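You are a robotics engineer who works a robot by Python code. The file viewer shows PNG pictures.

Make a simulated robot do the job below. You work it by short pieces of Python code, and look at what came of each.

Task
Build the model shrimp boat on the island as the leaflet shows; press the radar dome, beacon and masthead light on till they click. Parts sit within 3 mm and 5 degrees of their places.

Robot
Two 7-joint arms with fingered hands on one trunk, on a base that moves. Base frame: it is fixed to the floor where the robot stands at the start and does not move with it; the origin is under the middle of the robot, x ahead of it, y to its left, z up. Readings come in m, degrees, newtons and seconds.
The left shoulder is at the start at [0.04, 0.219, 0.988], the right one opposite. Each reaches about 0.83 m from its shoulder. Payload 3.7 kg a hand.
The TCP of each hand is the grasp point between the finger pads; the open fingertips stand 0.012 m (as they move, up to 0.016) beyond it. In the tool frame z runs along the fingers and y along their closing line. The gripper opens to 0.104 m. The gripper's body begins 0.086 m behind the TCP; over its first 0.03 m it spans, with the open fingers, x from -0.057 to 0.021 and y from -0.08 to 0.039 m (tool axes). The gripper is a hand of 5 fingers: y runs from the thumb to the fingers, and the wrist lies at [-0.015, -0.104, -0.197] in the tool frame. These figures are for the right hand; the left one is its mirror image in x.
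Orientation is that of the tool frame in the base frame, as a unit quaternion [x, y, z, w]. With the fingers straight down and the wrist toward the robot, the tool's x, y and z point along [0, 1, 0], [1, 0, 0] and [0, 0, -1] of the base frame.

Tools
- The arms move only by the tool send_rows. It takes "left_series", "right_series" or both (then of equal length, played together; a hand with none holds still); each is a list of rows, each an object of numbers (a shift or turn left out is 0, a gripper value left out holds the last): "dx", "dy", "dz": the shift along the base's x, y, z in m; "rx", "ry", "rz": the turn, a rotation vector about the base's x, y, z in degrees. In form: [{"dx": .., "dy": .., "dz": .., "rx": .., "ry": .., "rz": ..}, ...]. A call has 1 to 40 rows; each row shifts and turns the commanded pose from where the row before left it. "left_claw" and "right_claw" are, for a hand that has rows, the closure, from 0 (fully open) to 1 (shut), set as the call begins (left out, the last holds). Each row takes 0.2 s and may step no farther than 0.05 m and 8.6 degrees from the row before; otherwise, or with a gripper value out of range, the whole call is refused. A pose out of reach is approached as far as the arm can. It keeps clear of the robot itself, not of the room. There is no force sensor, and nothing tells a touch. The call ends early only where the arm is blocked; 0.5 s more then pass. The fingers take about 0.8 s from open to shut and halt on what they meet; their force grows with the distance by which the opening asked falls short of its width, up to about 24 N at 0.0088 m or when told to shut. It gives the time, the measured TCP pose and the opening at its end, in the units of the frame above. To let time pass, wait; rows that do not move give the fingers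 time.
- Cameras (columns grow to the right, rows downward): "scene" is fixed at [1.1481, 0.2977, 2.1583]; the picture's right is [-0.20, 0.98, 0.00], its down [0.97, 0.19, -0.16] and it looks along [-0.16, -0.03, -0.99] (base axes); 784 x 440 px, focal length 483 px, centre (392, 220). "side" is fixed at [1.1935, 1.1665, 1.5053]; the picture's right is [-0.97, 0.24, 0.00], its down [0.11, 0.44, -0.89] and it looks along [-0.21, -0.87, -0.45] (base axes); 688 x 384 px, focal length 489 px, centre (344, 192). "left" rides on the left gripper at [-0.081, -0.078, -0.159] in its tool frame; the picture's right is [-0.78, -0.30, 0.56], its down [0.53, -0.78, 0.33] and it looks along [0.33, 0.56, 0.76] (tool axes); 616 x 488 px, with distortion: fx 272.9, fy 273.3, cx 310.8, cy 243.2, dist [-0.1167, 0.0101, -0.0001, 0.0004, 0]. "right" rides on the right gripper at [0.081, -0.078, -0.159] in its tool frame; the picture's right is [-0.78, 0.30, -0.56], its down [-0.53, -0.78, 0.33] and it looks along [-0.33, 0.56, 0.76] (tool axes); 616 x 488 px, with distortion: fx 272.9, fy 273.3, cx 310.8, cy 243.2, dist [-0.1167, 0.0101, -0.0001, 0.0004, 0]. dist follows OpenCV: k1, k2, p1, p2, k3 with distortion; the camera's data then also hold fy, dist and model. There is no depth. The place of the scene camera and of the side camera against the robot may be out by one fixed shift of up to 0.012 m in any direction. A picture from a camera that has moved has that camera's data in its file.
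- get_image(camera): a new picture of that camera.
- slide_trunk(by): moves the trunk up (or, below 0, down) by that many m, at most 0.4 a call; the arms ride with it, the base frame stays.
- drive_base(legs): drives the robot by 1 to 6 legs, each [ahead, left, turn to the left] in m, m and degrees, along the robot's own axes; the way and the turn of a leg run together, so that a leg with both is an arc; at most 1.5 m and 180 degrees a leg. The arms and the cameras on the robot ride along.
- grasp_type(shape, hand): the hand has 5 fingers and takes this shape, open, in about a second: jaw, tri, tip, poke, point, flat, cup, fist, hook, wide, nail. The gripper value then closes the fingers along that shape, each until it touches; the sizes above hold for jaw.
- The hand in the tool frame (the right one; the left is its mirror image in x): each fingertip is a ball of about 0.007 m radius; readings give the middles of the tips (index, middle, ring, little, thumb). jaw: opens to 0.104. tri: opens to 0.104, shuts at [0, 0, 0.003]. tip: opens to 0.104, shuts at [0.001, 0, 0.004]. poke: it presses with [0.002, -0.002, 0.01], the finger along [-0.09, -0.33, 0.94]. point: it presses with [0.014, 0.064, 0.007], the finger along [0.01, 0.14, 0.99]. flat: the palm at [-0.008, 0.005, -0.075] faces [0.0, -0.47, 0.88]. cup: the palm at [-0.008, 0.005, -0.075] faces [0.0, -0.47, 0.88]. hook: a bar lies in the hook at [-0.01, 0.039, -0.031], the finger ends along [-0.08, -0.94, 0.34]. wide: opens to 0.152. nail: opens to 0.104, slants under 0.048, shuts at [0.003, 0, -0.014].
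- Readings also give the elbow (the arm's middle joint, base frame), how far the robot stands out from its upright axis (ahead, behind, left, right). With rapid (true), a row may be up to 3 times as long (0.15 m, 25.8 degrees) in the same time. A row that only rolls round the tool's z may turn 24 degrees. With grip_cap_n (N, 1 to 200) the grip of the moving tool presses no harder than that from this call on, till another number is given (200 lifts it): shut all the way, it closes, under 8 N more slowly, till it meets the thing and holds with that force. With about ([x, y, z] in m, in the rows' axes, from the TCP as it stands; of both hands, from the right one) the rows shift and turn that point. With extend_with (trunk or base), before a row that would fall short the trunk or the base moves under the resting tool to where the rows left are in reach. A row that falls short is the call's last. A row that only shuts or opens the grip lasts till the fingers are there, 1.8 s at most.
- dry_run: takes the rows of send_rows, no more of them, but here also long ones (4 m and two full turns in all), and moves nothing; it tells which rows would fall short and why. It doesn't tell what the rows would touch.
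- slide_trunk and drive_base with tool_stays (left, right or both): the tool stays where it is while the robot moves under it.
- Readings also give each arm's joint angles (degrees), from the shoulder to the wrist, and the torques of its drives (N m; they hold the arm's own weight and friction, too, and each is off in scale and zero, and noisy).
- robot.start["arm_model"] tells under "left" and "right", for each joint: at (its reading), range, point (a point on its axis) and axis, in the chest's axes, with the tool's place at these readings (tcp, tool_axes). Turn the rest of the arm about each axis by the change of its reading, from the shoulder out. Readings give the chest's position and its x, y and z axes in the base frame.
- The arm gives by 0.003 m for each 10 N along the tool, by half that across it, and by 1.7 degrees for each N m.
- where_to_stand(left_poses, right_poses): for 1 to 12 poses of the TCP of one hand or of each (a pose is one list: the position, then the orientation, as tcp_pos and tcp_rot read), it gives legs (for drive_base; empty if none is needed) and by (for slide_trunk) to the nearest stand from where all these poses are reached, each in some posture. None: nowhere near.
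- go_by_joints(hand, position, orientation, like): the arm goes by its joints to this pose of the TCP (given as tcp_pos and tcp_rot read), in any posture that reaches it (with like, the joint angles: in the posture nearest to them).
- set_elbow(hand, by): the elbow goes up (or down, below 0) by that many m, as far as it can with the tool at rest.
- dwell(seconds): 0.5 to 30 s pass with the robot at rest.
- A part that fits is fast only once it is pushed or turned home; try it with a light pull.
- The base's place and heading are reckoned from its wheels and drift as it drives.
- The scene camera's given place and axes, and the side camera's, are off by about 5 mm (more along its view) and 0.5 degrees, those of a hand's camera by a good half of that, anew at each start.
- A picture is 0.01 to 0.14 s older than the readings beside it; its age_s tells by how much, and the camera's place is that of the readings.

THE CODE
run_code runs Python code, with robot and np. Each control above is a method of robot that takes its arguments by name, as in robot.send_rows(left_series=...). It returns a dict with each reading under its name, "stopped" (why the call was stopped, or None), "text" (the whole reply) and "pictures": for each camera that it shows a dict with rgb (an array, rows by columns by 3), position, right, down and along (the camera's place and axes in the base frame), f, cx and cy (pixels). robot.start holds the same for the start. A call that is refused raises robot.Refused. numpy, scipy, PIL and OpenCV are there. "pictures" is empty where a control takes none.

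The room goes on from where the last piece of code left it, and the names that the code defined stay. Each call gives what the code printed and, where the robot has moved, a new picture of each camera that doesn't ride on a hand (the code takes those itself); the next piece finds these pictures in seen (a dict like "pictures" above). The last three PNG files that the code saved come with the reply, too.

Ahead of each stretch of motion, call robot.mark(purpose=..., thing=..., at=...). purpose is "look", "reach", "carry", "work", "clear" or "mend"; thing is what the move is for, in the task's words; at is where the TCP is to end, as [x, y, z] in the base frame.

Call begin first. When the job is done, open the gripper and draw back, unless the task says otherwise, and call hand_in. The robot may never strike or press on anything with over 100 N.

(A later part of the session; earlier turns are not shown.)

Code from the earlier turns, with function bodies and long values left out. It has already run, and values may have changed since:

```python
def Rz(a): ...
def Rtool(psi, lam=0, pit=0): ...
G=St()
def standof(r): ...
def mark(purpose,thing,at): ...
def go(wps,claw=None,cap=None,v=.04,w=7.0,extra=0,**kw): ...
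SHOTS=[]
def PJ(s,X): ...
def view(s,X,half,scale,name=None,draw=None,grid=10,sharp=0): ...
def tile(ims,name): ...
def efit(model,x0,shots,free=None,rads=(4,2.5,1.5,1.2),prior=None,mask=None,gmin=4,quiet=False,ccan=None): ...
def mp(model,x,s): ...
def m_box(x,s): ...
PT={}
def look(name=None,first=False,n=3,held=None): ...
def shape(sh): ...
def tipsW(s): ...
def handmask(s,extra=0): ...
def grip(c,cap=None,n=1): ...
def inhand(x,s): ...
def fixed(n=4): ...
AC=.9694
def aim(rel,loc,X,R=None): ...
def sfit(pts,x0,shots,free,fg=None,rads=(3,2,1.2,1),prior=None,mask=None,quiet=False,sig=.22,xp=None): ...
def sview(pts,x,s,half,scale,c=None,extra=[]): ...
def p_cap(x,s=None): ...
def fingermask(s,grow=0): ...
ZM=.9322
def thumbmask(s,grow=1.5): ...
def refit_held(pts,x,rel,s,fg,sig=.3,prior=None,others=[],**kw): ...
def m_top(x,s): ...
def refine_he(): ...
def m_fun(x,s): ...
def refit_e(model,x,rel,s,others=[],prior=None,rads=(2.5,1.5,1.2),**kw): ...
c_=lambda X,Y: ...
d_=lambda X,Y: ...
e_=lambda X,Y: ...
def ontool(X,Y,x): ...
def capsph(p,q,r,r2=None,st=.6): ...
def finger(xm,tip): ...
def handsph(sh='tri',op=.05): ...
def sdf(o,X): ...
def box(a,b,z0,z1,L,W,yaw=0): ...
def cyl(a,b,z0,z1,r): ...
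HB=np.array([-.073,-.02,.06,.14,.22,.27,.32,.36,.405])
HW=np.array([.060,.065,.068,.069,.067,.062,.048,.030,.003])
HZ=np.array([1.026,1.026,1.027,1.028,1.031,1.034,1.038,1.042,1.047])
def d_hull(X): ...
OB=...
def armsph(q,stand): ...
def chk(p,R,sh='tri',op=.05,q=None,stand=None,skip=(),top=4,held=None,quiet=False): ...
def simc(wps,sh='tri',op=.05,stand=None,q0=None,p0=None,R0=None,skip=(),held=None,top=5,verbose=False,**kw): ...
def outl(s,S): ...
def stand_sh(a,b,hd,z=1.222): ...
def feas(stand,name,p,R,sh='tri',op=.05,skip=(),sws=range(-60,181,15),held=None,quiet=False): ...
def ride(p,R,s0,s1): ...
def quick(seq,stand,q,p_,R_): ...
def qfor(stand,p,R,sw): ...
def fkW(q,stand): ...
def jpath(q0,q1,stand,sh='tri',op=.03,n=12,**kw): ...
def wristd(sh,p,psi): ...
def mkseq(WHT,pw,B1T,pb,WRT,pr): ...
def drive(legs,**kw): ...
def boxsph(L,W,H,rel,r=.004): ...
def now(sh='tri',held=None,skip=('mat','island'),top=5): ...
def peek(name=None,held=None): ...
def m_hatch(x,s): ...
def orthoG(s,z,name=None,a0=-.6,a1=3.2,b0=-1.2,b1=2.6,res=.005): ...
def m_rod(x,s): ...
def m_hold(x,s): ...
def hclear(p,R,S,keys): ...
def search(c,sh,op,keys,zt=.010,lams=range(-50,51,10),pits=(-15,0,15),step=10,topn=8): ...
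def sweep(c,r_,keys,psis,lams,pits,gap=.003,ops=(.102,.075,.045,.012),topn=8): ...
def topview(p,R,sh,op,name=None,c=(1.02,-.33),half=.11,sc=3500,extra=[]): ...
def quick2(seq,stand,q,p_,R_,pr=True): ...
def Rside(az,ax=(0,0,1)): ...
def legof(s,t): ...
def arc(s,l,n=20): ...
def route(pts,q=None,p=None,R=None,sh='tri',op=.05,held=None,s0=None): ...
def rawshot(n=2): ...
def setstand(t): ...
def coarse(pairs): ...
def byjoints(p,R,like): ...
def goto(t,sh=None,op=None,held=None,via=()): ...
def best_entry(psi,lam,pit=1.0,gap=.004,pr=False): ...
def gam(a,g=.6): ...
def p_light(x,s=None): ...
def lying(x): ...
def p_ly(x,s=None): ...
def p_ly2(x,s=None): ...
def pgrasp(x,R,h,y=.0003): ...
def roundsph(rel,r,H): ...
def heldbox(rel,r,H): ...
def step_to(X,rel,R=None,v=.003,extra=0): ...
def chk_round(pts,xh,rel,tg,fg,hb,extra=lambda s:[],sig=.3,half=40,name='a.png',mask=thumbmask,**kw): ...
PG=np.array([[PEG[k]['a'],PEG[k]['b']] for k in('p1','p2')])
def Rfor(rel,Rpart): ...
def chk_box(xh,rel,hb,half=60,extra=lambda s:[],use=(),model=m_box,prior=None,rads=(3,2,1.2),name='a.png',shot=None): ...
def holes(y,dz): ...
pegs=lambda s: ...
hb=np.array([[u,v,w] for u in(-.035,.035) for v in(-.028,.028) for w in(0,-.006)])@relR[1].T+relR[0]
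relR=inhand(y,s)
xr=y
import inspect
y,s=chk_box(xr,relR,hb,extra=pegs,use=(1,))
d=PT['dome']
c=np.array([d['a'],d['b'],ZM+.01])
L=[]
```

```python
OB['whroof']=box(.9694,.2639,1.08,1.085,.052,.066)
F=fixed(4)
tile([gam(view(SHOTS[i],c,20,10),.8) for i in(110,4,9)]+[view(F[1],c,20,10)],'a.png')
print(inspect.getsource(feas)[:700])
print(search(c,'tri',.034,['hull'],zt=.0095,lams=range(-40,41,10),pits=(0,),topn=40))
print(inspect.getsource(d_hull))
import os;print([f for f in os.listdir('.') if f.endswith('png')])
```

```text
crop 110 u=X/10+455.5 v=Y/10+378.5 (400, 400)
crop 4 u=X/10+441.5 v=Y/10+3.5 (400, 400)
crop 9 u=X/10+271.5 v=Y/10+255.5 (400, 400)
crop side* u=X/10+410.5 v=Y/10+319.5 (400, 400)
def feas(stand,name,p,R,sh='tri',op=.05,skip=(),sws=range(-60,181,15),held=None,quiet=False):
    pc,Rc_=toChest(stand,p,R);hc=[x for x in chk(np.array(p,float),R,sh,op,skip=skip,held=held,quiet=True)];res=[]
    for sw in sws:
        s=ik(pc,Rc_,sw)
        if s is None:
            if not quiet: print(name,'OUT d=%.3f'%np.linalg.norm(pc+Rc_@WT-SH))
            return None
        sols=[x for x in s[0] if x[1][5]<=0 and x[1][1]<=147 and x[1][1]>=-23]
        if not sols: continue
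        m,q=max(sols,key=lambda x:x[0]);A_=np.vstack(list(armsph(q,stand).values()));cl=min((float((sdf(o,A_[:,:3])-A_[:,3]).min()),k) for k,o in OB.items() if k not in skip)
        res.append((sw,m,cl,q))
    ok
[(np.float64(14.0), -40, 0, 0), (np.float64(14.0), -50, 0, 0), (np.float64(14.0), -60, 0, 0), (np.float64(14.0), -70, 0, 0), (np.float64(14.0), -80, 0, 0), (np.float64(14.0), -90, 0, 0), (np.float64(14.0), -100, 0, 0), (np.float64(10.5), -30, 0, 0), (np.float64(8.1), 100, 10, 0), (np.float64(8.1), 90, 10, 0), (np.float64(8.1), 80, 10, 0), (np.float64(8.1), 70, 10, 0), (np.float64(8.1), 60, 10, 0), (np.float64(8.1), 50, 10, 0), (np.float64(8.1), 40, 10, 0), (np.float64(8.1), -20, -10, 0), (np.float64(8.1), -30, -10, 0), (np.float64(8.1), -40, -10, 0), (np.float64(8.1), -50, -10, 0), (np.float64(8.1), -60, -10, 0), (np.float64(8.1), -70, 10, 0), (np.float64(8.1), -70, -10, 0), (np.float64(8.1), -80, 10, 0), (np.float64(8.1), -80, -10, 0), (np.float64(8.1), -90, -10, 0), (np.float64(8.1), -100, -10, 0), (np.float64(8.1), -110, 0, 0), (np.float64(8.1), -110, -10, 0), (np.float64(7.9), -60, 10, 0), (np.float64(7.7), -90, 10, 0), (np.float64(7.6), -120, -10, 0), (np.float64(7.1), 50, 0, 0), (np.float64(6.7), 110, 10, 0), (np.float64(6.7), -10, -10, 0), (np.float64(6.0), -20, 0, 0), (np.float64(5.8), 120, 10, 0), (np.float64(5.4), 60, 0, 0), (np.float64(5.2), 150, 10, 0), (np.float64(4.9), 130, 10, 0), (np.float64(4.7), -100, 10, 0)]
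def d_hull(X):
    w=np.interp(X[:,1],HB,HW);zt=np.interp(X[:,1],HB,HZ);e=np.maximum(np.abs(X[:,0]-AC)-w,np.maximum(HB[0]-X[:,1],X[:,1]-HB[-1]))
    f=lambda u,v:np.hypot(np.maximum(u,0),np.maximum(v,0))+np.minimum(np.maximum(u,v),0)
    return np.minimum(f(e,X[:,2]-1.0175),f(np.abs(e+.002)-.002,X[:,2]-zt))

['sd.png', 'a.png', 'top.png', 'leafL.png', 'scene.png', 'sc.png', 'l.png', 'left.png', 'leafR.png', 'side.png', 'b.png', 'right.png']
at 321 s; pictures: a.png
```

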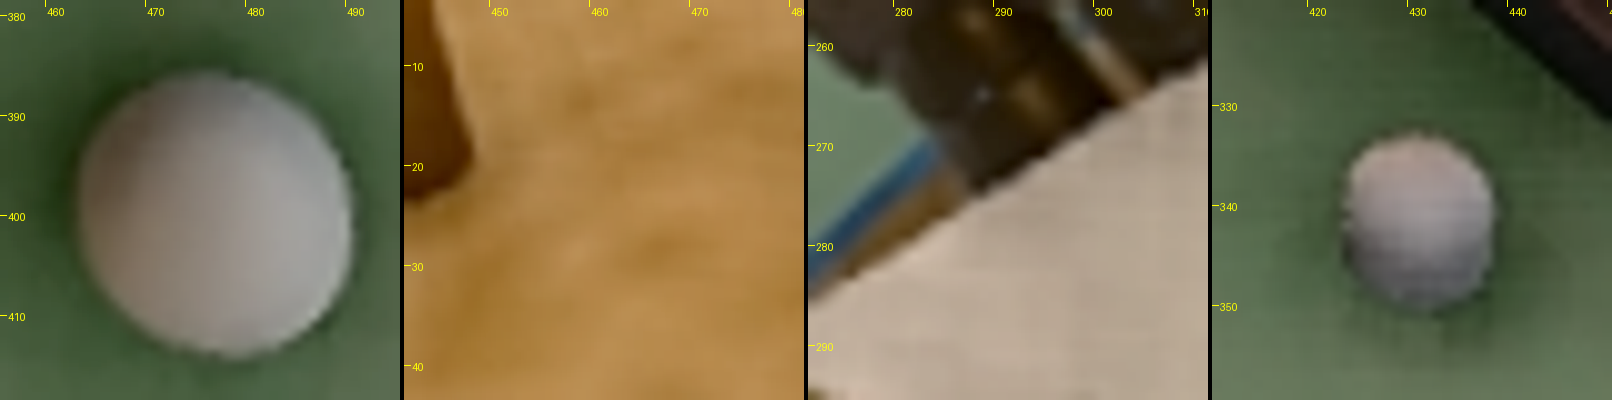

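```python
for i in (110,100,93,90,106): SHOTS[i]['em']=None
d0=dict(PT['dome']);d0.update(H=.022,d=.010,tx=0,ty=0)
ss=[SHOTS[i] for i in (110,100,93,90,106)]+[F[1]]
dm=sfit(p_cap,d0,ss,['a','b','r','H','d'])
tile([gam(sview(p_cap,dm,s,20,10),.8) for s in (ss[0],ss[2],ss[-1])],'a.png')
st=standof(G.last);print(st)
for psi in (90,110,130,150,165,180,200,220,240,260):
  for lam in (-10,0,10):
    R=Rtool(psi,lam,1.3);feas(st,'%d %d'%(psi,lam),pgrasp(dm,R,.0095),R,'tri',.034,skip=('dome','mat','island'),sws=range(-120,181,15))
```

```text
sfit n [97, 102, 102, 95, 89, 56] med 0.10 a=1070.6(0.0) b=318.2(0.0) r=11.5(0.0) H=19.1(0.9) d=6.5(1.1)
crop 110 u=X/10+455.5 v=Y/10+379.5 (400, 400)
crop 93 u=X/10+500.5 v=Y/10+418.5 (400, 400)
crop side* u=X/10+410.5 v=Y/10+317.5 (400, 400)
(np.float64(1.7003770423036892), np.float64(-0.11774952795419454), 102.08128246930997, np.float64(1.223))
90 -10 d 0.573 sw [-120] [180] best -45 15 whroof 15 [ 98.  25. 132.  48. -86. -68. -88.] | hand hull/palm -21 whroof/wrist -6 cabin/palm -4
90 0 d 0.545 sw [-120] [180] best -75 34 whroof 39 [ 90.  11. 107.  61. -58. -74. -95.] | hand hull/palm -2 cabin/palm 16 whroof/palm 21
90 10 d 0.519 sw [-120] [180] best 150 40 whroof 66 [ 34.  42.   6.  71.  44. -75. -33.] | hand hull/little 13 cabin/palm 36 whroof/palm 43
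110 -10 d 0.535 sw [-120] [180] best -75 33 whroof 43 [ 89.  10. 108.  65. -56. -71. -76.] | hand hull/little -18 cabin/palm -0 wh/palm 12
110 0 d 0.517 sw [-120] [180] best 135 46 whroof 69 [ 34.  50.  -7.  72.  48. -69.  -2.] | hand hull/palm -8 cabin/palm 16 wh/palm 27
110 10 d 0.502 sw [-120] [180] best 90 66 hull 96 [ 68.  69. -75.  77.  61. -49.  22.] | hand hull/little 7 cabin/little 32 wh/palm 44
130 -10 d 0.506 sw [-120] [180] best 90 68 whroof 76 [ 63.  72. -71.  76.  67. -46.  42.] | hand hull/little -18 cabin/little 3 wh/palm 19
130 0 d 0.501 sw [-120] [180] best 90 62 hull 98 [ 68.  69. -75.  77.  57. -53.  46.] | hand hull/little -10 cabin/little 14 wh/palm 26
130 10 d 0.500 sw [-120] [180] best 90 54 hull 117 [ 71.  65. -79.  78.  49. -61.  48.] | hand hull/little 6 cabin/little 29 wh/little 41
150 -10 d 0.492 sw [-120] [180] best 90 58 hull 101 [ 66.  70. -74.  80.  50. -57.  74.] | hand hull/palm -16 cabin/palm 15 wh/palm 29
150 0 d 0.501 sw [-120] [180] best 90 49 hull 119 [ 72.  65. -79.  78.  48. -66.  70.] | hand hull/little -5 cabin/little 23 wh/palm 33
150 10 d 0.514 sw [-120] [180] best 90 41 hull 135 [ 75.  59. -82.  73.  45. -74.  67.] | hand hull/little 7 cabin/little 31 wh/little 41
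165 -10 d 0.492 sw [-120] [180] best 90 47 hull 119 [ 70.  66. -78.  80.  45. -68.  91.] | hand hull/ring -6 cabin/middle 20 wh/middle 38
165 0 d 0.511 sw [-120] [180] best 90 39 hull 132 [ 74.  60. -82.  74.  46. -76.  84.] | hand hull/middle -3 cabin/middle 26 wh/ring 40
165 10 d 0.533 sw [-120] [180] best 75 39 hull 145 [  90.   53. -108.   66.   57.  -76.   83.] | hand hull/middle 2 cabin/ring 33 wh/palm 45
180 -10 d 0.502 sw [-120] [180] best 75 38 hull 134 [  91.   60. -109.   77.   53.  -71.  111.] | hand hull/middle -7 cabin/middle 25 wh/palm 42
180 0 d 0.529 sw [-120] [180] best 75 37 hull 143 [  90.   54. -108.   68.   58.  -78.  101.] | hand hull/middle -5 cabin/middle 25 wh/middle 42
180 10 d 0.557 sw [-120] [180] best 75 31 hull 151 [  88.   47. -106.   56.   60.  -84.   90.] | hand hull/middle -3 cabin/middle 28 wh/ring 46
200 -10 d 0.529 sw [-120] [180] best 75 32 hull 149 [  89.   53. -107.   68.   58.  -83.  124.] | hand hull/index -4 cabin/index 28 wh/index 45
200 0 d 0.561 sw [-120] [180] best 75 27 whroof 150 [  88.   46. -106.   54.   63.  -88.  111.] | hand hull/index -4 cabin/index 26 wh/index 45
200 10 d 0.595 sw [-120] [180] best -120 28 whroof 150 [ 74.   5.  65.  34. -97. -81.  62.] | hand hull/index -5 cabin/middle 27 wh/middle 44
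220 -10 d 0.566 sw [-120] [180] best 60 23 whroof 158 [  95.   41. -124.   52.   77.  -86.  135.] | hand hull/index -0 cabin/index 35 wh/index 52
220 0 d 0.598 sw [-120] [180] best -120 29 whroof 149 [ 75.   6.  64.  31. -97. -86.  85.] | hand hull/index -3 cabin/index 28 wh/index 44
220 10 OUT d=0.633
240 -10 d 0.607 sw [-120] [180] best -120 20 whroof 156 [ 76.   9.  64.  22. -98. -92. 113.] | hand hull/index 9 cabin/index 47 wh/index 63
240 0 OUT d=0.636
240 10 OUT d=0.667
260 -10 OUT d=0.647
260 0 OUT d=0.669
260 10 OUT d=0.694
at 321 s; pictures: a.png
```

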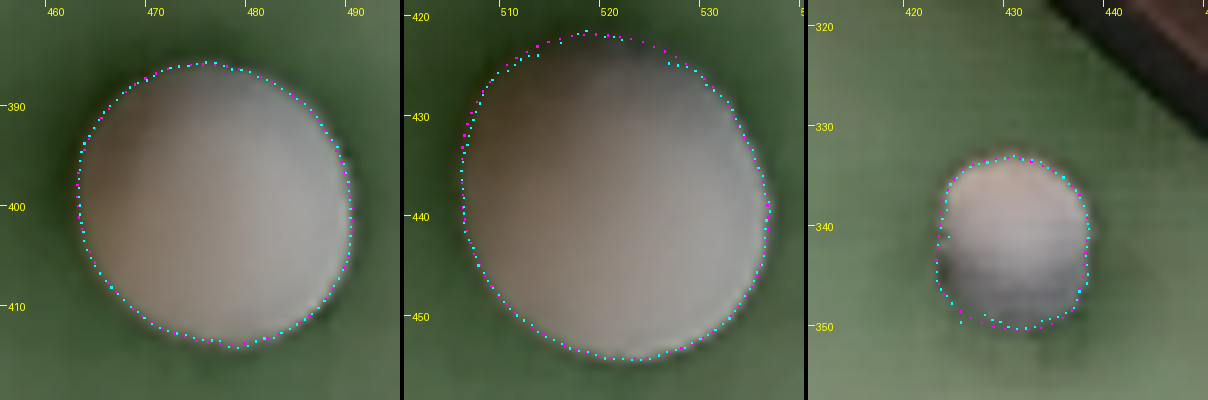

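```python
bb=np.linspace(HB[0],HB[-1],160);ho=np.vstack([np.c_[AC+sg*np.interp(bb,HB,HW),bb,np.interp(bb,HB,HZ)] for sg in(1,-1)])
tile([view(SHOTS[110],[400,330],(200,150),2.4,draw=[ho],grid=50),view(F[1],[450,290],(100,80),4.5,draw=[ho],grid=50)],'a.png')
OB['dome']=cyl(dm['a'],dm['b'],ZM,ZM+.019,.0115)
for psi,lam in ((90,10),(100,10),(110,12),(120,12),(130,12),(150,12)):
    R=Rtool(psi,lam,1.3);p=pgrasp(dm,R,.010);print(psi,lam)
    wp=[(G.p+[0,0,.03],G.R),(np.r_[p[:2]+[.0,0],1.10],R),(p+[0,0,.03],R),(p,R)]
    q,_,_=simc(wp,'tri',.036,skip=('whroof','wh','p1','p2','mat','island','dome'))
    R2=Rtool(175,lam,1.3);p2_=pgrasp(dict(a=PG[1][0],b=PG[1][1],z=1.085),R2,.010)
    simc([(p+[0,0,.05],R),(np.r_[p[:2]-[.01,.0],1.10],Rtool((psi+175)/2,lam,1.3)),(p2_+[0,0,.025],R2),(p2_,R2)],'tri',.023,q0=q,p0=p,R0=R,skip=('mat','island','dome','p2'))
```

```text
crop 110 u=X/2.4+199.5 v=Y/2.4+179.5 (960, 720)
crop side* u=X/4.5+349.5 v=Y/4.5+209.5 (900, 720)
90 10
rows 20 margin [44. 28.  5. 60. 51. 63. 56.] dmax 0.544 end q [ 112.   19.  142.   71.  -85.  -42. -116.] sw -29 | hull/little@18 13.0 cabin/thumb@0 24.6 red/middle@0 27.1 green/thumb@0 33.7 funnel/little@0 38.0
rows 16 margin [48. 19.  7. 52. 42. 58. 58.] dmax 0.561 end q [ 101.    7.   95.   56. -121.  -55.   12.] sw -79 | whroof/index@15 1.7 wh/index@15 6.7 hull/little@1 12.8 p1/index@12 13.9 red/middle@15 21.9
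100 10
rows 18 margin [44. 27.  6. 60. 51. 65. 61.] dmax 0.544 end q [ 112.   15.  141.   75.  -80.  -36. -111.] sw -32 | hull/little@16 9.1 cabin/thumb@0 24.8 red/middle@0 27.2 green/thumb@0 33.8 funnel/little@0 38.2
rows 14 margin [49. 18.  8. 52. 42. 58. 64.] dmax 0.561 end q [ 101.    7.   95.   56. -121.  -55.   12.] sw -79 | whroof/index@13 1.7 wh/index@13 6.7 hull/little@1 8.9 p1/index@10 13.5 red/middle@13 21.9
110 12
rows 17 margin [46. 23.  9. 60. 51. 65. 66.] dmax 0.544 end q [ 111.   10.  138.   78.  -73.  -30. -106.] sw -36 | hull/little@15 9.1 cabin/thumb@0 24.6 red/middle@0 27.1 green/thumb@0 33.7 funnel/little@0 38.0
rows 13 margin [52. 16. 10. 50. 41. 56. 70.] dmax 0.565 end q [ 101.    8.   95.   54. -122.  -56.   14.] sw -80 | whroof/index@12 1.4 wh/index@12 6.4 hull/little@1 9.1 p1/index@10 13.6 red/middle@12 22.2
120 12
rows 15 margin [49. 20. 12. 60. 51. 65. 80.] dmax 0.544 end q [109.   5. 135.  79. -74. -25. -92.] sw -41 | hull/little@13 8.4 cabin/thumb@0 24.9 red/middle@0 27.2 green/thumb@0 33.8 funnel/little@0 38.3
rows 11 margin [55. 15. 13. 50. 40. 56. 84.] dmax 0.565 end q [ 101.    8.   95.   54. -123.  -56.   14.] sw -80 | whroof/index@10 1.4 wh/index@10 6.4 hull/little@0 8.4 p1/index@8 13.0 red/middle@10 22.2
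130 12
rows 14 margin [ 53.  17.  16.  60.  51.  65. 101.] dmax 0.544 end q [106.   1. 131.  78. -81. -22. -71.] sw -47 | hull/little@12 8.7 cabin/thumb@0 24.6 red/middle@0 27.1 green/thumb@0 33.7 funnel/little@0 38.0
rows 10 margin [ 59.  15.  17.  50.  41.  56. 104.] dmax 0.565 end q [ 101.    8.   95.   54. -122.  -56.   14.] sw -80 | whroof/index@9 1.4 wh/index@9 6.4 hull/little@0 8.7 p1/index@7 14.6 red/middle@9 22.2
150 12
rows 11 margin [ 62.  13.  33.  60.  51.  65. 155.] dmax 0.544 end q [  94.   -8.  114.   72. -104.  -29.  -16.] sw -68 | hull/little@10 9.8 cabin/thumb@0 24.8 red/middle@0 27.2 green/thumb@0 33.8 funnel/little@0 38.2
rows 10 margin [ 67.  13.  33.  50.  41.  56. 155.] dmax 0.565 end q [ 101.    8.   94.   54. -122.  -57.   14.] sw -80 | whroof/index@9 1.4 wh/index@9 6.4 hull/little@0 10.3 p1/index@7 13.0 red/middle@9 22.2
at 321 s; pictures: a.png
```

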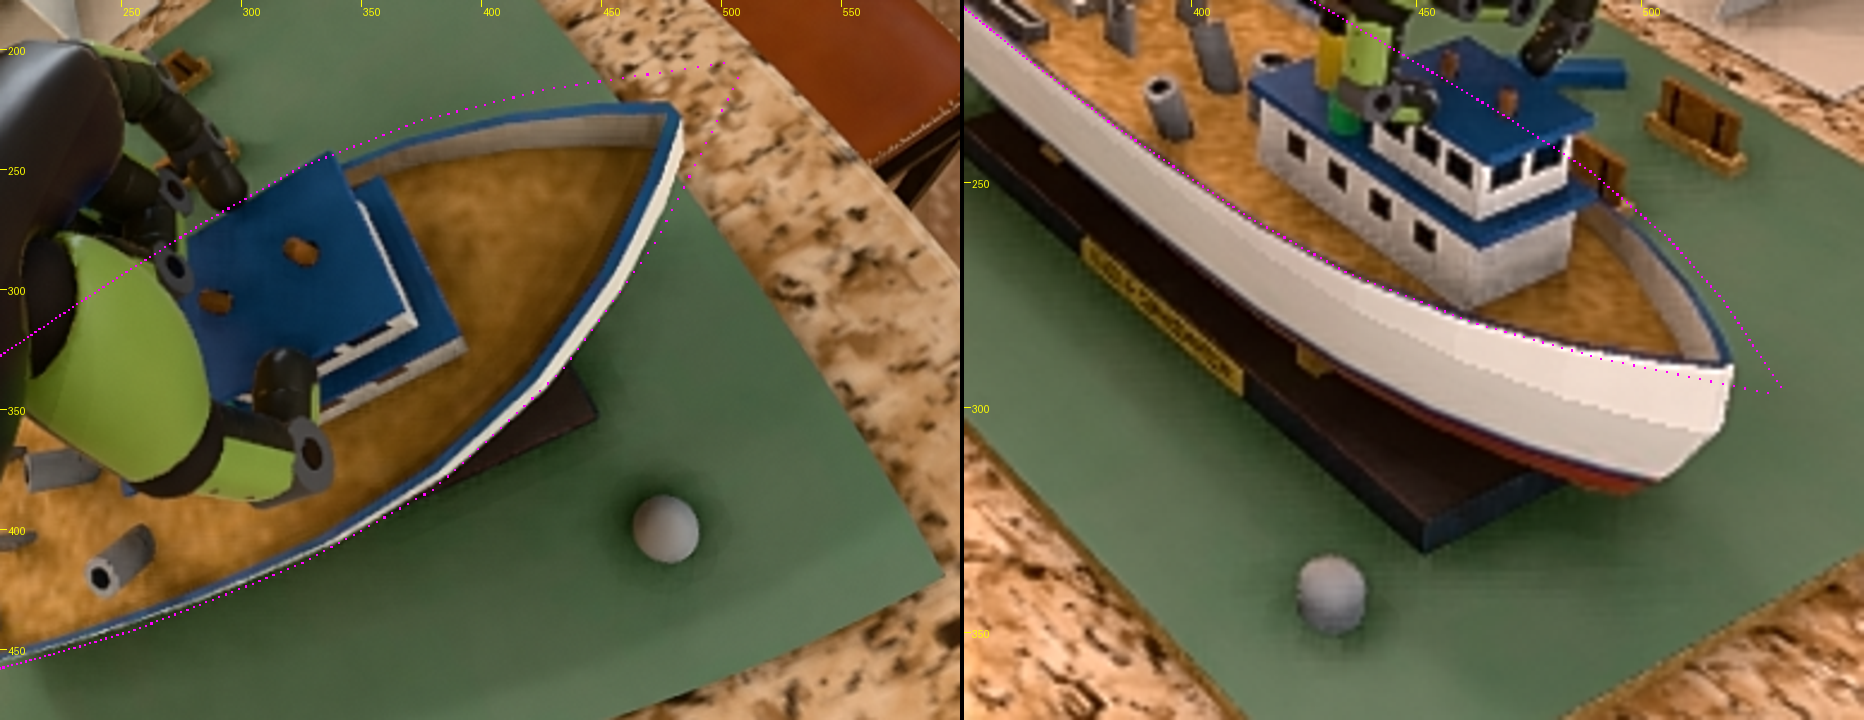

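```python
p0=G.p.copy();R0=G.R.copy()
mark('clear','wheelhouse roof',p0+[0,0,.035])
go([(p0+[0,0,.0005],R0),(p0+[0,0,.001],R0),(p0+[0,0,.010],R0),(p0+[0,0,.04],R0)],claw=.40,cap=200,v=.012)
s=look();xw=dict(xr);xw.update(a=.9694,b=.2639,z=1.085,tx=0,ty=0,yaw=np.radians(-90.4));s['em']=handmask(s);F=fixed(4)
xw=efit(m_box,xw,[s,F[1]],free=['a','b','z','yaw','tx','ty'],rads=(3,2,1.2),prior=dict(tx=.08,ty=.08,z=.003))
cc=[xw['a'],xw['b'],xw['z']]
tile([gam(view(s,cc,60,7,draw=[mp(m_box,xw,s)]+pegs(s)),.8),view(F[1],cc,28,12)],'a.png')
```

```text
t 322.0 stop None tcp [0.9693 0.2653 1.118 ] [179.2   -3.16   1.53] err [ 0.3  1.5 -0.4] w 0.0621 J [107.5, 5.5, 98.8, 63.5, -114.9, -50.2, 12.7] sw -72 d 0.540 leaf 0.479 stand [  1.7    -0.118 102.081   1.221]
shot 111 {'g': 398, 'd': 71} med 0.06 sd [0.06 0.12 0.05] TCP [0.9686 0.2646 1.1174] [179.28  -3.11   1.51] vs cmd [-0.34  0.71 -1.06] [-0.05 -0.02 -0.02]
fit n [71, 77] med 0.18 a=970.2(0.1) b=264.1(0.1) z=1086.3(0.3) yaw=-90.00°(0.21) tx=-0.33°(0.35) ty=0.74°(0.37)
crop 111 u=X/7+274.5 v=Y/7+248.5 (840, 840)
crop side* u=X/12+434.5 v=Y/12+201.5 (672, 672)
at 322 s; pictures: scene, side, a.png
```

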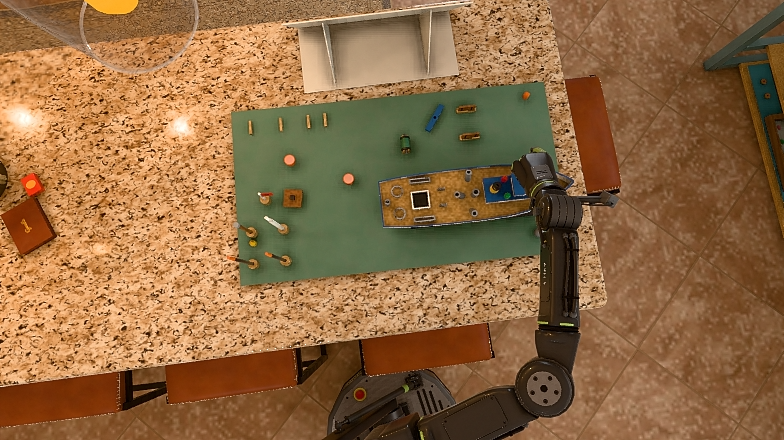

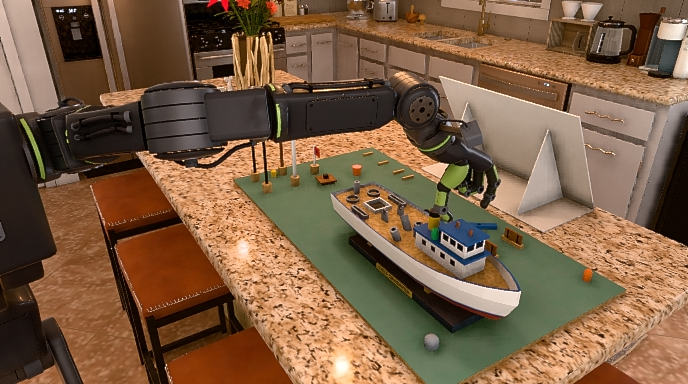

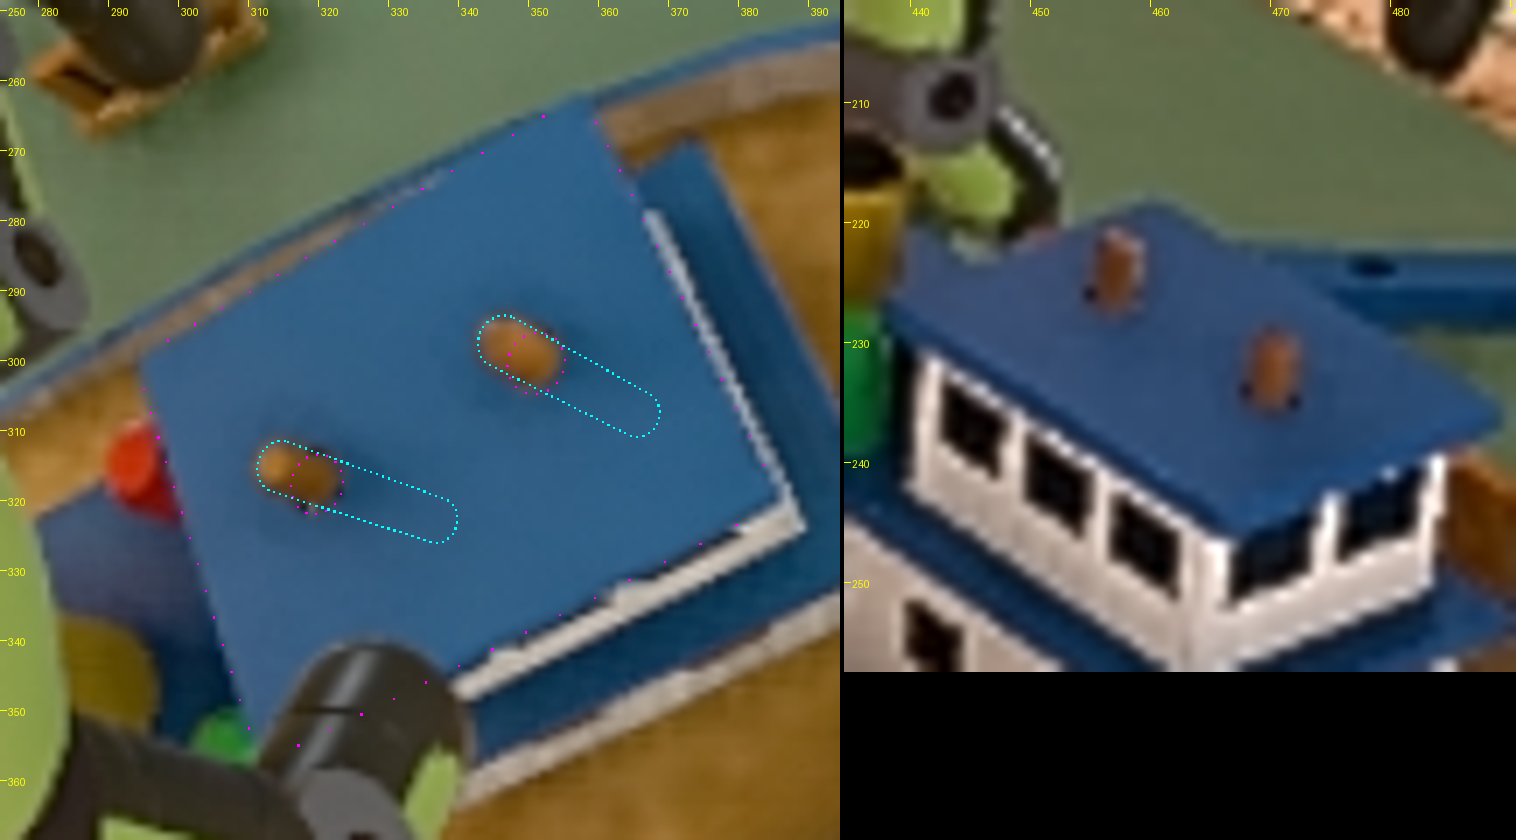

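```python
Rd=Rtool(142,11,1.3);pd=pgrasp(dm,Rd,.010)
wp=[(np.r_[pd[:2]+[-.01,-.005],1.10],Rtool(150,11,1.3)),(pd+[.002,0,.07],Rd),(pd+[0,0,.026],Rd)]
simc(wp+[(pd,Rd)],'tri',.04,skip=('mat','island','dome'))
mark('reach','radar dome',pd)
shape('tri')
go(wp,claw=.63,cap=200)
s=look();s['em']=handmask(s);F=fixed(4)
dm2=sfit(p_cap,dm,[s],['a','b'])
tile([gam(sview(p_cap,dm2,s,70,5),.8),view(F[1],c,60,6)],'a.png');now()
```

```text
rows 10 margin [ 60.  15.  22.  61.  49.  65. 134.] dmax 0.542 end q [101.  -4. 125.  76. -97. -23. -38.] sw -56 | hull/little@9 7.7 p1/middle@1 11.2 whroof/middle@2 19.0 p2/middle@0 19.5 wh/middle@2 24.8
tri 0.0955 [[-0.009, 0.0588, 0.0026], [0.0098, 0.0537, 0.0049], [0.025, -0.0056, -0.0546], [0.036, -0.0078, -0.0619], [-0.0009, -0.0591, 0.0014]]
t 325.2 stop None tcp [1.073  0.3176 0.9721] [142.05  11.29   1.18] err [ 1.6 -1.   0.2] w 0.0393 J [113.9, 2.1, 138.7, 79.4, -126.7, -12.8, -23.7] sw -37 d 0.495 leaf 0.561 stand [  1.7    -0.118 102.083   1.221]
shot 112 {'g': 148, 'd': 0} med 0.10 sd [0.08 0.23 0.11] TCP [1.0726 0.3181 0.9723] [142.04  11.18   1.19] vs cmd [ 1.29 -0.44  0.41] [-0.19  0.04  0.29]
sfit n [114] med 0.18 a=1070.5(0.1) b=318.2(0.1)
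crop 112 u=X/5+265.5 v=Y/5+229.5 (700, 700)
crop side* u=X/6+370.5 v=Y/6+279.5 (720, 624)
hull/little 10.4 dome/index 15.1 cabin/little 33.1 whroof/little 37.3 wh/little 40.6
at 325 s; pictures: scene, side, a.png
```

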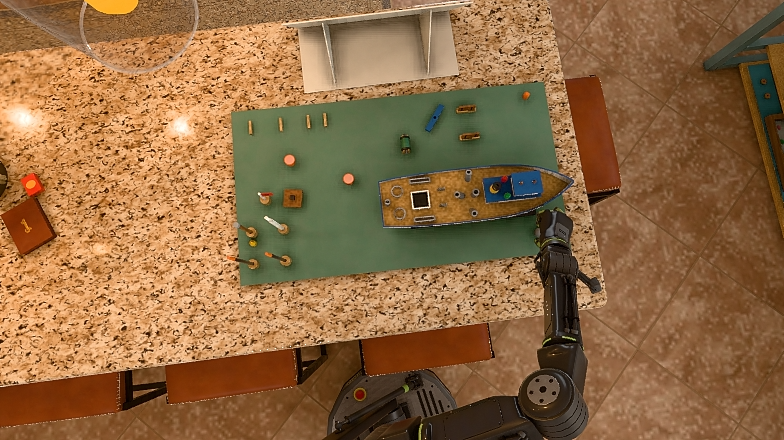

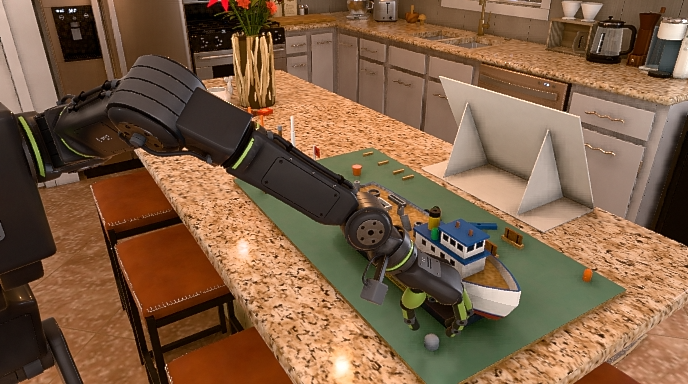

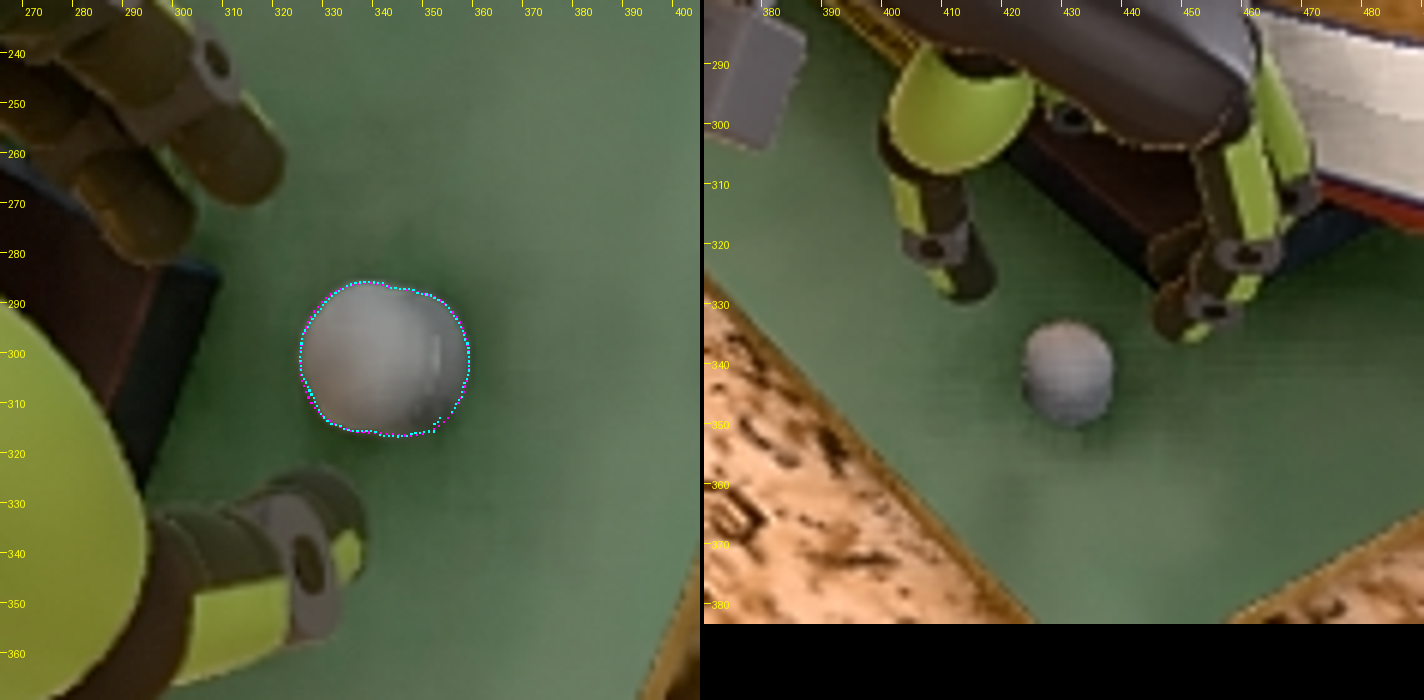

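```python
dm3=sfit(p_cap,dm,[s,SHOTS[110],SHOTS[93],F[1]],['a','b','r','H','d']);dm=dm3
pd=pgrasp(dm,Rd,.010)
simc([(pd,Rd)],'tri',.04,skip=('mat','island','dome'),v=.012,verbose=True)
go([(pd,Rd)],v=.012)
s=look();print(tipsW(s) if 0 else '');now()
T=tipsW(s);print(np.round((T-[dm['a'],dm['b'],ZM])*1e3,1))
gam(sview(p_cap,dm,s,70,6),.8).save('a.png')
```

```text
sfit n [113, 97, 102, 55] med 0.11 a=1070.5(0.0) b=318.3(0.0) r=11.4(0.0) H=17.1(0.9) d=3.9(1.1)
0 [1.072 0.318 0.968] [ 112.    2.  138.   77. -127.  -14.  -22.] -38
1 [1.072 0.318 0.959] [ 111.    3.  139.   76. -126.  -13.  -23.] -38
2 [1.071 0.319 0.95 ] [ 110.    4.  140.   76. -126.  -12.  -23.] -37
3 [1.071 0.319 0.946] [ 110.    4.  140.   76. -126.  -11.  -23.] -37
rows 4 margin [ 58.  25.   7.  67.  37. 101. 149.] dmax 0.507 end q [ 110.    4.  140.   76. -126.  -11.  -23.] sw -37 | hull/little@3 7.6 cabin/little@3 30.5 whroof/little@0 37.8 wh/little@2 39.9 p1/little@2 62.0
t 326.4 stop None tcp [1.0716 0.3182 0.9452] [141.73  10.97   1.21] err [ 0.4 -0.4 -0.7] w 0.0393 J [111.5, 4.2, 141.5, 78.1, -125.5, -9.7, -25.6] sw -34 d 0.499 leaf 0.561 stand [  1.7    -0.118 102.081   1.221]
shot 113 {'g': 381, 'd': 0} med 0.06 sd [0.07 0.1  0.04] TCP [1.0711 0.3182 0.9461] [141.71  11.03   1.23] vs cmd [-0.12 -0.37  0.16] [-0.05 -0.02 -0.05]

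hull/little 7.4 dome/thumb 8.0 cabin/little 30.3 wh/little 40.8 whroof/palm 46.0
[[-14.1  22.3   8.9]
 [-26.6   9.5  11.7]
 [ -2.7 -15.4  72.1]
 [ -6.7 -24.8  80.4]
 [ 22.  -16.9  10.5]]
crop 113 u=X/6+244.5 v=Y/6+227.5 (840, 840)
at 326 s; pictures: scene, side, a.png
```

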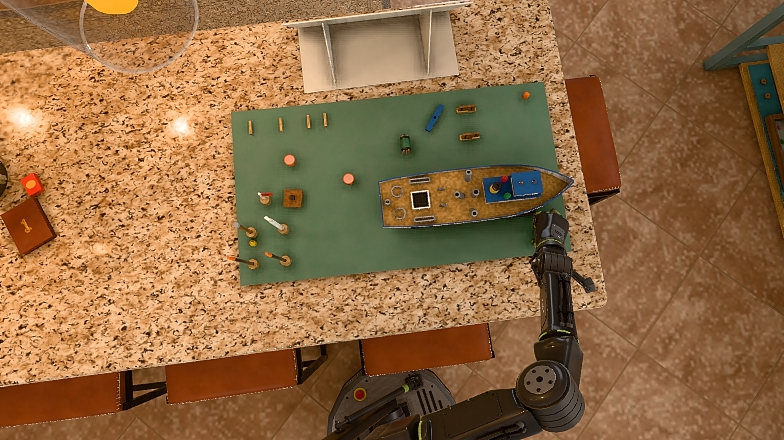

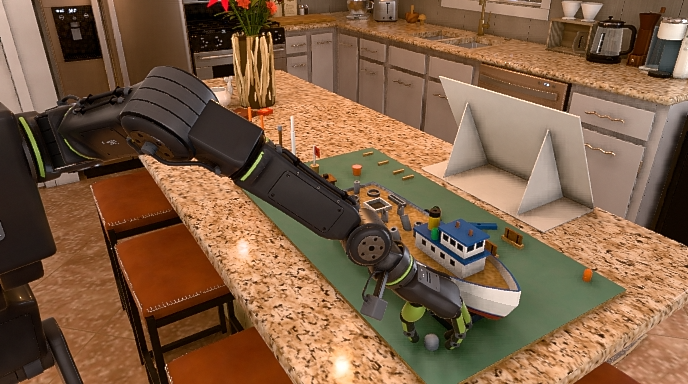

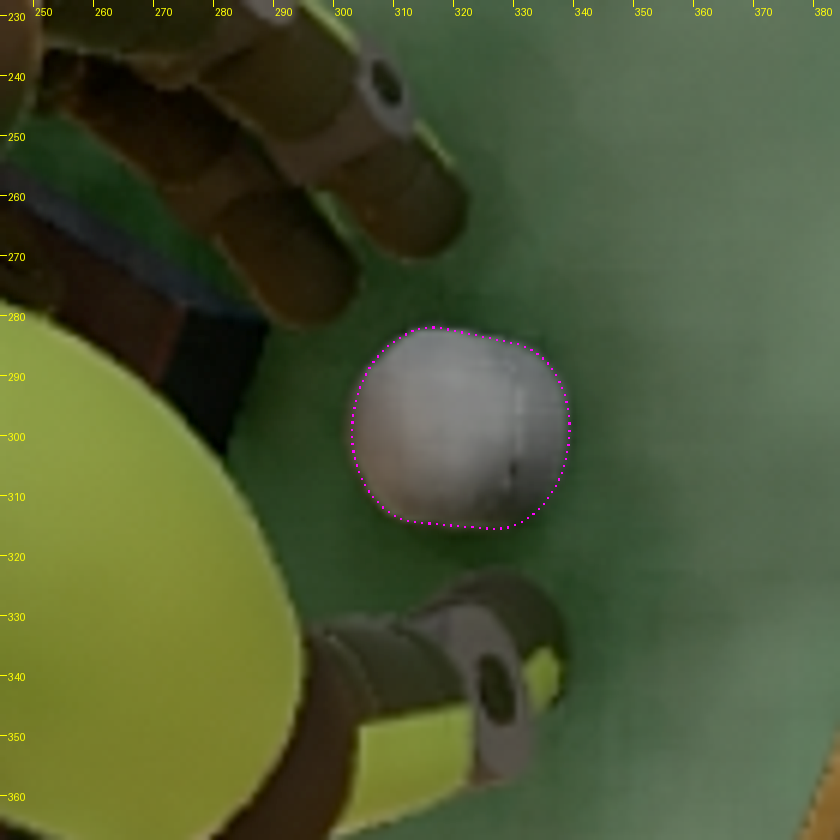

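```python
grip(1,5,n=5)
s=look();s['em']=handmask(s);xd=sfit(p_cap,dm,[s],['a','b'])
relD=inhand(dict(xd,yaw=0,tx=0,ty=0),s);print(relD)
im1=gam(sview(p_cap,xd,s,50,8),.8)
mark('carry','radar dome',[*PG[1],1.09])
go([(G.p+[.001,0,.025],G.R)],v=.0125)
hb=np.array([relD[0]+relD[1]@[.013*np.cos(t),.013*np.sin(t),z] for t in np.linspace(0,6.28,9) for z in(0,.02)])
s=look(held=hb);s['em']=handmask(s);y=refit_held(p_cap,xd,relD,s,None)
print(inhand(y,s));tile([im1,gam(sview(p_cap,y,s,50,8),.8)],'a.png')
```

```text
t 328.7 stop None tcp [1.0721 0.3186 0.9456] [141.73  10.97   1.21] err [ 0.9  0.4 -0.5] w 0.0165 J [111.5, 4.1, 141.4, 78.1, -125.5, -9.7, -25.6] sw -35 d 0.499 leaf 0.561 stand [  1.7    -0.118 102.081   1.221]
tips [[-0.0088, 0.0131, 0.0041], [0.0093, 0.0133, 0.0035], [0.0247, -0.0059, -0.0601], [0.036, -0.0078, -0.0671], [-0.0001, -0.0192, 0.003]]
shot 114 {'g': 692, 'd': 0} med 0.05 sd [0.06 0.06 0.03] TCP [1.0715 0.3186 0.9465] [141.72  11.04   1.25] vs cmd [0.39 0.36 0.42] [0.01 0.02 0.01]
sfit n [56] med 0.12 a=1072.2(0.1) b=317.0(0.1)
(array([-0.0019, -0.0019,  0.0142]), array([[-0.6048, -0.773 ,  0.1914],
       [-0.7848,  0.6194,  0.0219],
       [-0.1354, -0.137 , -0.9813]]))
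crop 114 u=X/8+265.5 v=Y/8+250.5 (800, 800)
t 330.5 stop None tcp [1.0722 0.3179 0.9716] [141.73  10.97   1.21] err [-0.3 -0.7  0.1] w 0.0163 J [114.0, 2.4, 139.1, 79.4, -125.4, -12.5, -25.5] sw -36 d 0.495 leaf 0.561 stand [  1.7    -0.118 102.082   1.221]
shot 115 {'g': 647, 'd': 0} med 0.05 sd [0.09 0.08 0.03] TCP [1.0725 0.3183 0.9713] [141.71  11.02   1.23] vs cmd [-0.04 -0.31 -0.19] [-0.   -0.02 -0.01]
sfit n [54] med 0.08 a=1073.2(0.4) b=316.9(0.2) z=956.8(0.5) tx=-0.26°(1.50) ty=0.13°(1.82)
(array([-0.0021, -0.0017,  0.0143]), array([[-0.6054, -0.7738,  0.1862],
       [-0.7847,  0.6194,  0.0225],
       [-0.1328, -0.1325, -0.9822]]))
crop 115 u=X/8+265.5 v=Y/8+249.5 (800, 800)
at 331 s; pictures: scene, side, a.png
```

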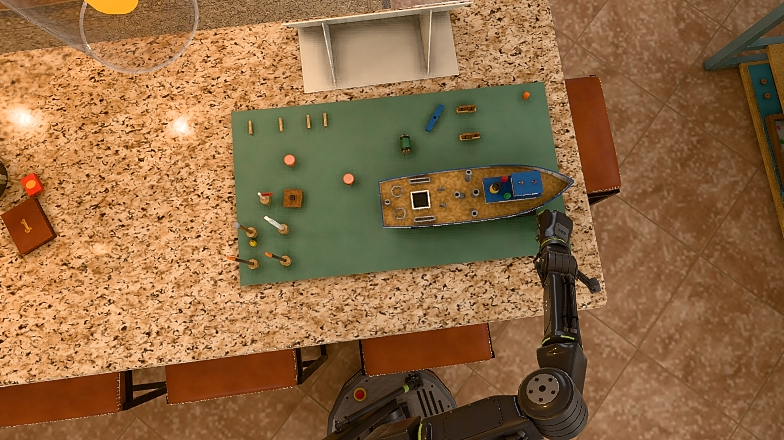

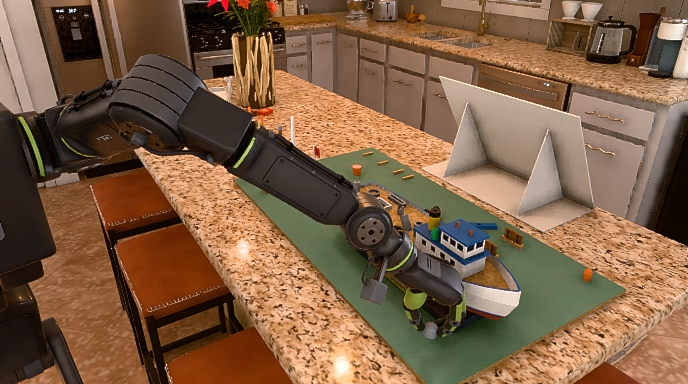

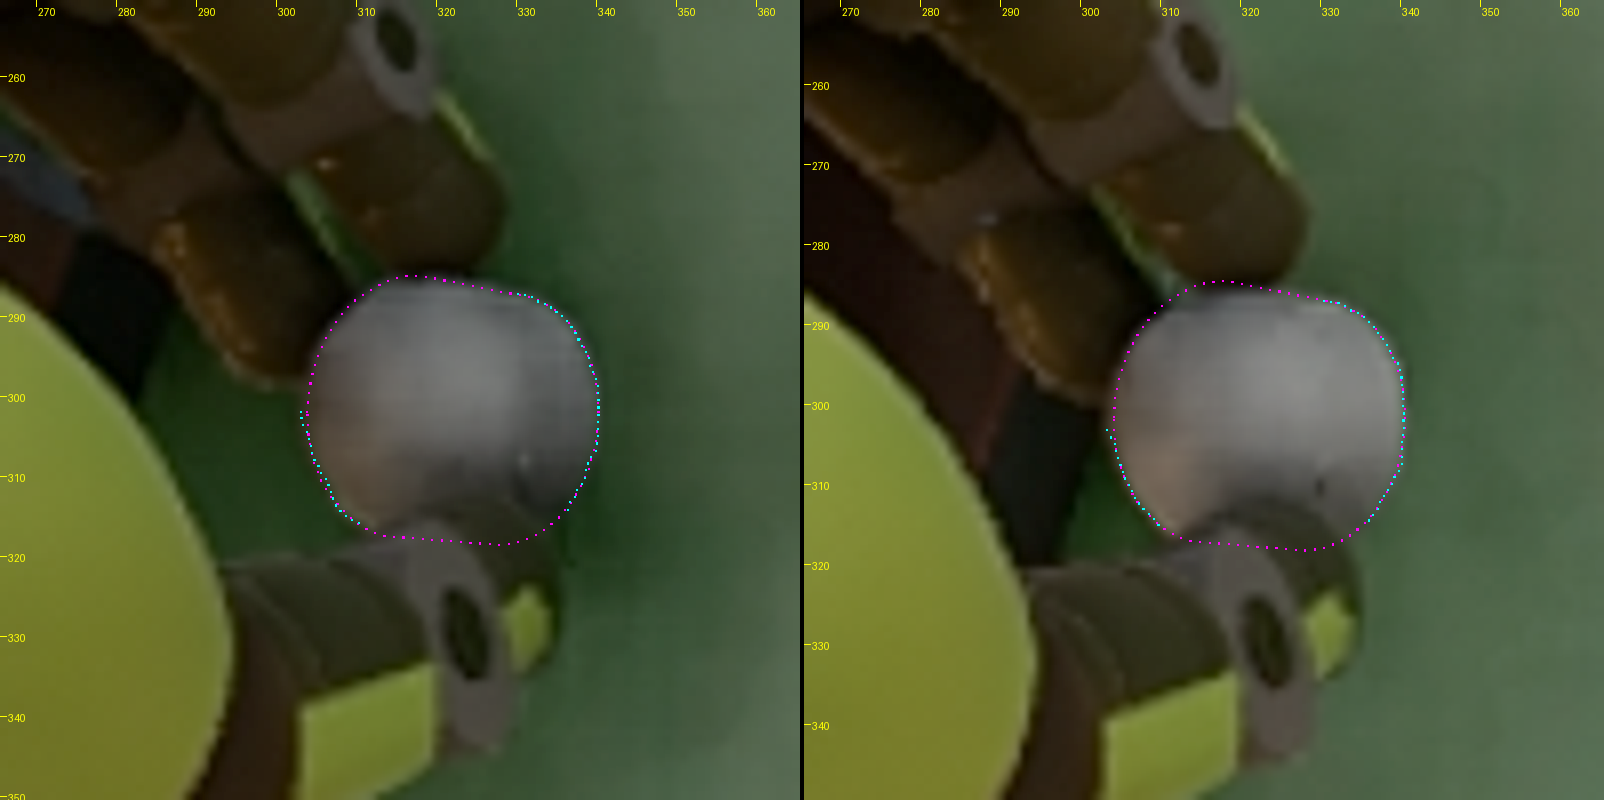

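```python
OB.pop('dome');heldD=np.c_[(relD[0]+relD[1]@[0,0,.009])[None],[[.0125]]]
R2=Rz(175-141.72).as_matrix()@relD[1].T
tgD=np.array([*PG[1],1.0955]);p2_=aim(relD,[0,0,0],tgD+[0,0,.009],R2)
wp=[(G.p+[.002,0,.09],G.R),(np.array([1.055,.305,1.125]),Rtool(155,11,1.3)),(p2_+[.012,0,.012],R2),(p2_,R2)]
simc(wp,'tri',.02,skip=('mat','island'),held=heldD)
go(wp)
y=chk_round(p_cap,xd,relD,tgD,None,hb,extra=pegs,mask=handmask,half=50)
```

```text
rows 9 margin [ 50.  18.  11.  50.  26.  61. 149.] dmax 0.565 end q [ 109.    9.  105.   52. -138.  -54.   18.] sw -66 | p2/held@8 5.5 hull/little@0 11.2 whroof/held@8 16.0 p1/held@8 20.0 wh/held@8 21.0
t 332.9 stop None tcp [0.9677 0.2489 1.1181] [175.    10.88   1.36] err [-0.1 -1.  -0.7] w 0.0168 J [110.5, 8.1, 107.0, 56.2, -139.3, -51.1, 17.8] sw -63 d 0.557 leaf 0.482 stand [  1.7    -0.118 102.08    1.222]
shot 116 {'g': 485, 'd': 123} med 0.07 sd [0.04 0.08 0.05] TCP [0.9666 0.2487 1.1185] [175.05  10.89   1.35] vs cmd [-1.23 -1.18 -0.35] [0.15 0.08 0.05]
sfit n [54] med 0.13 a=967.9(0.3) b=247.9(0.3) z=1104.3(0.5) tx=-0.99°(1.85) ty=0.24°(1.79)
off [-1.39 -0.95  8.78]
crop 116 u=X/8+265.5 v=Y/8+249.5 (800, 800)
at 333 s; pictures: scene, side, a.png
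```

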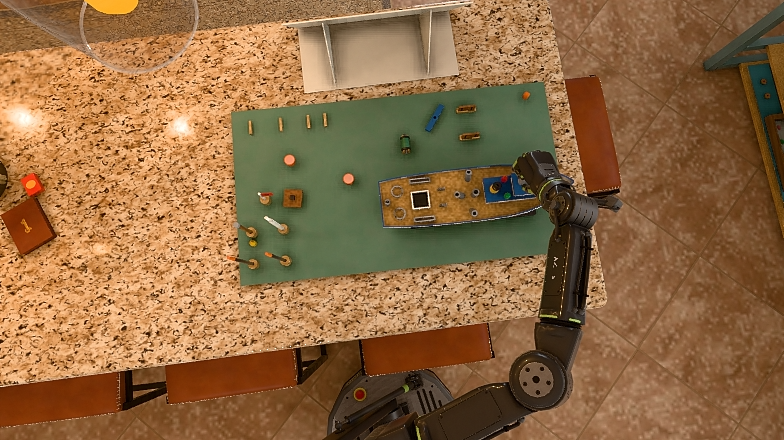

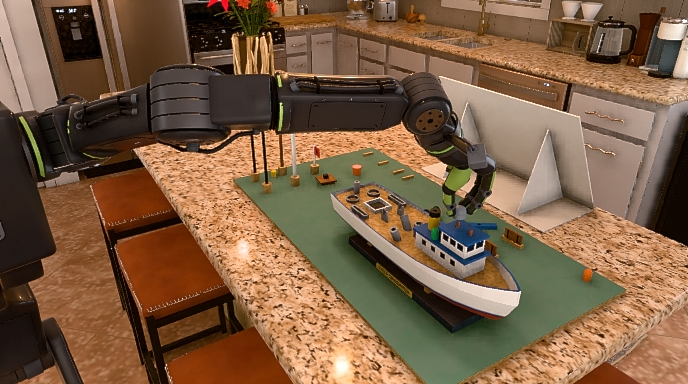

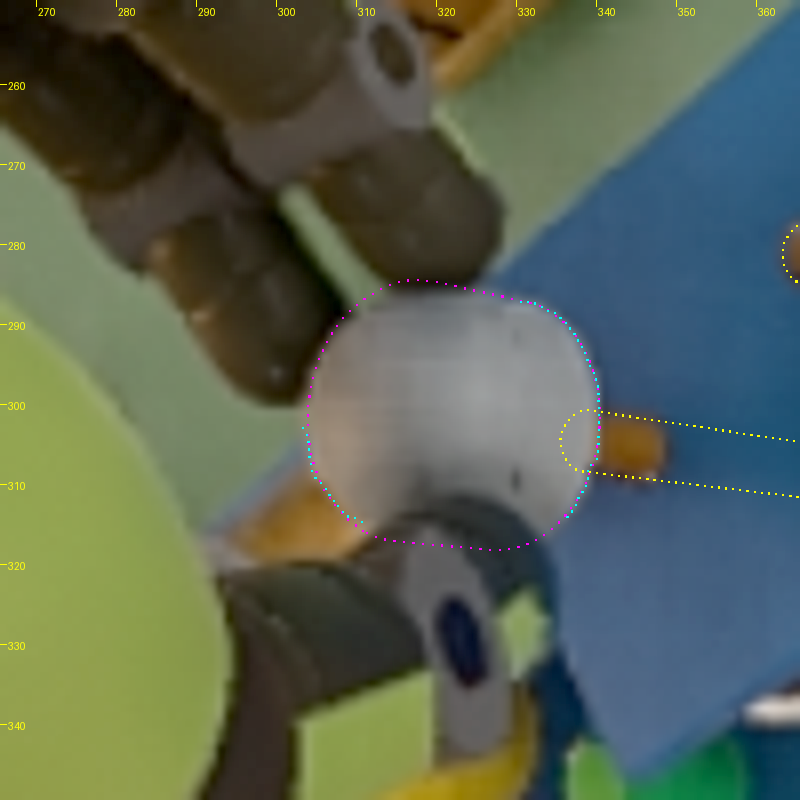

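```python
step_to(tgD+[0,0,.0015],relD,R2,v=.004)
y=chk_round(p_cap,xd,relD,tgD,None,hb,extra=pegs,mask=handmask,half=50)
```

```text
t 333.7 stop None tcp [0.9665 0.2509 1.1103] [174.91  10.87   1.35] err [-1.3  1.1 -1. ] w 0.0168 J [109.7, 7.9, 107.2, 56.4, -138.9, -50.6, 18.0] sw -64 d 0.556 leaf 0.482 stand [  1.7    -0.118 102.083   1.222]
shot 117 {'g': 401, 'd': 96} med 0.07 sd [0.04 0.09 0.05] TCP [0.9673 0.2507 1.1113] [175.02  10.9    1.36] vs cmd [-0.46  0.82  0.  ] [0.14 0.1  0.03]
sfit n [54] med 0.11 a=968.7(0.3) b=250.0(0.3) z=1097.0(0.5) tx=0.50°(1.70) ty=0.67°(1.74)
off [-0.54  1.13  1.54]
crop 117 u=X/8+265.5 v=Y/8+250.5 (800, 800)
at 334 s; pictures: scene, side, a.png
```

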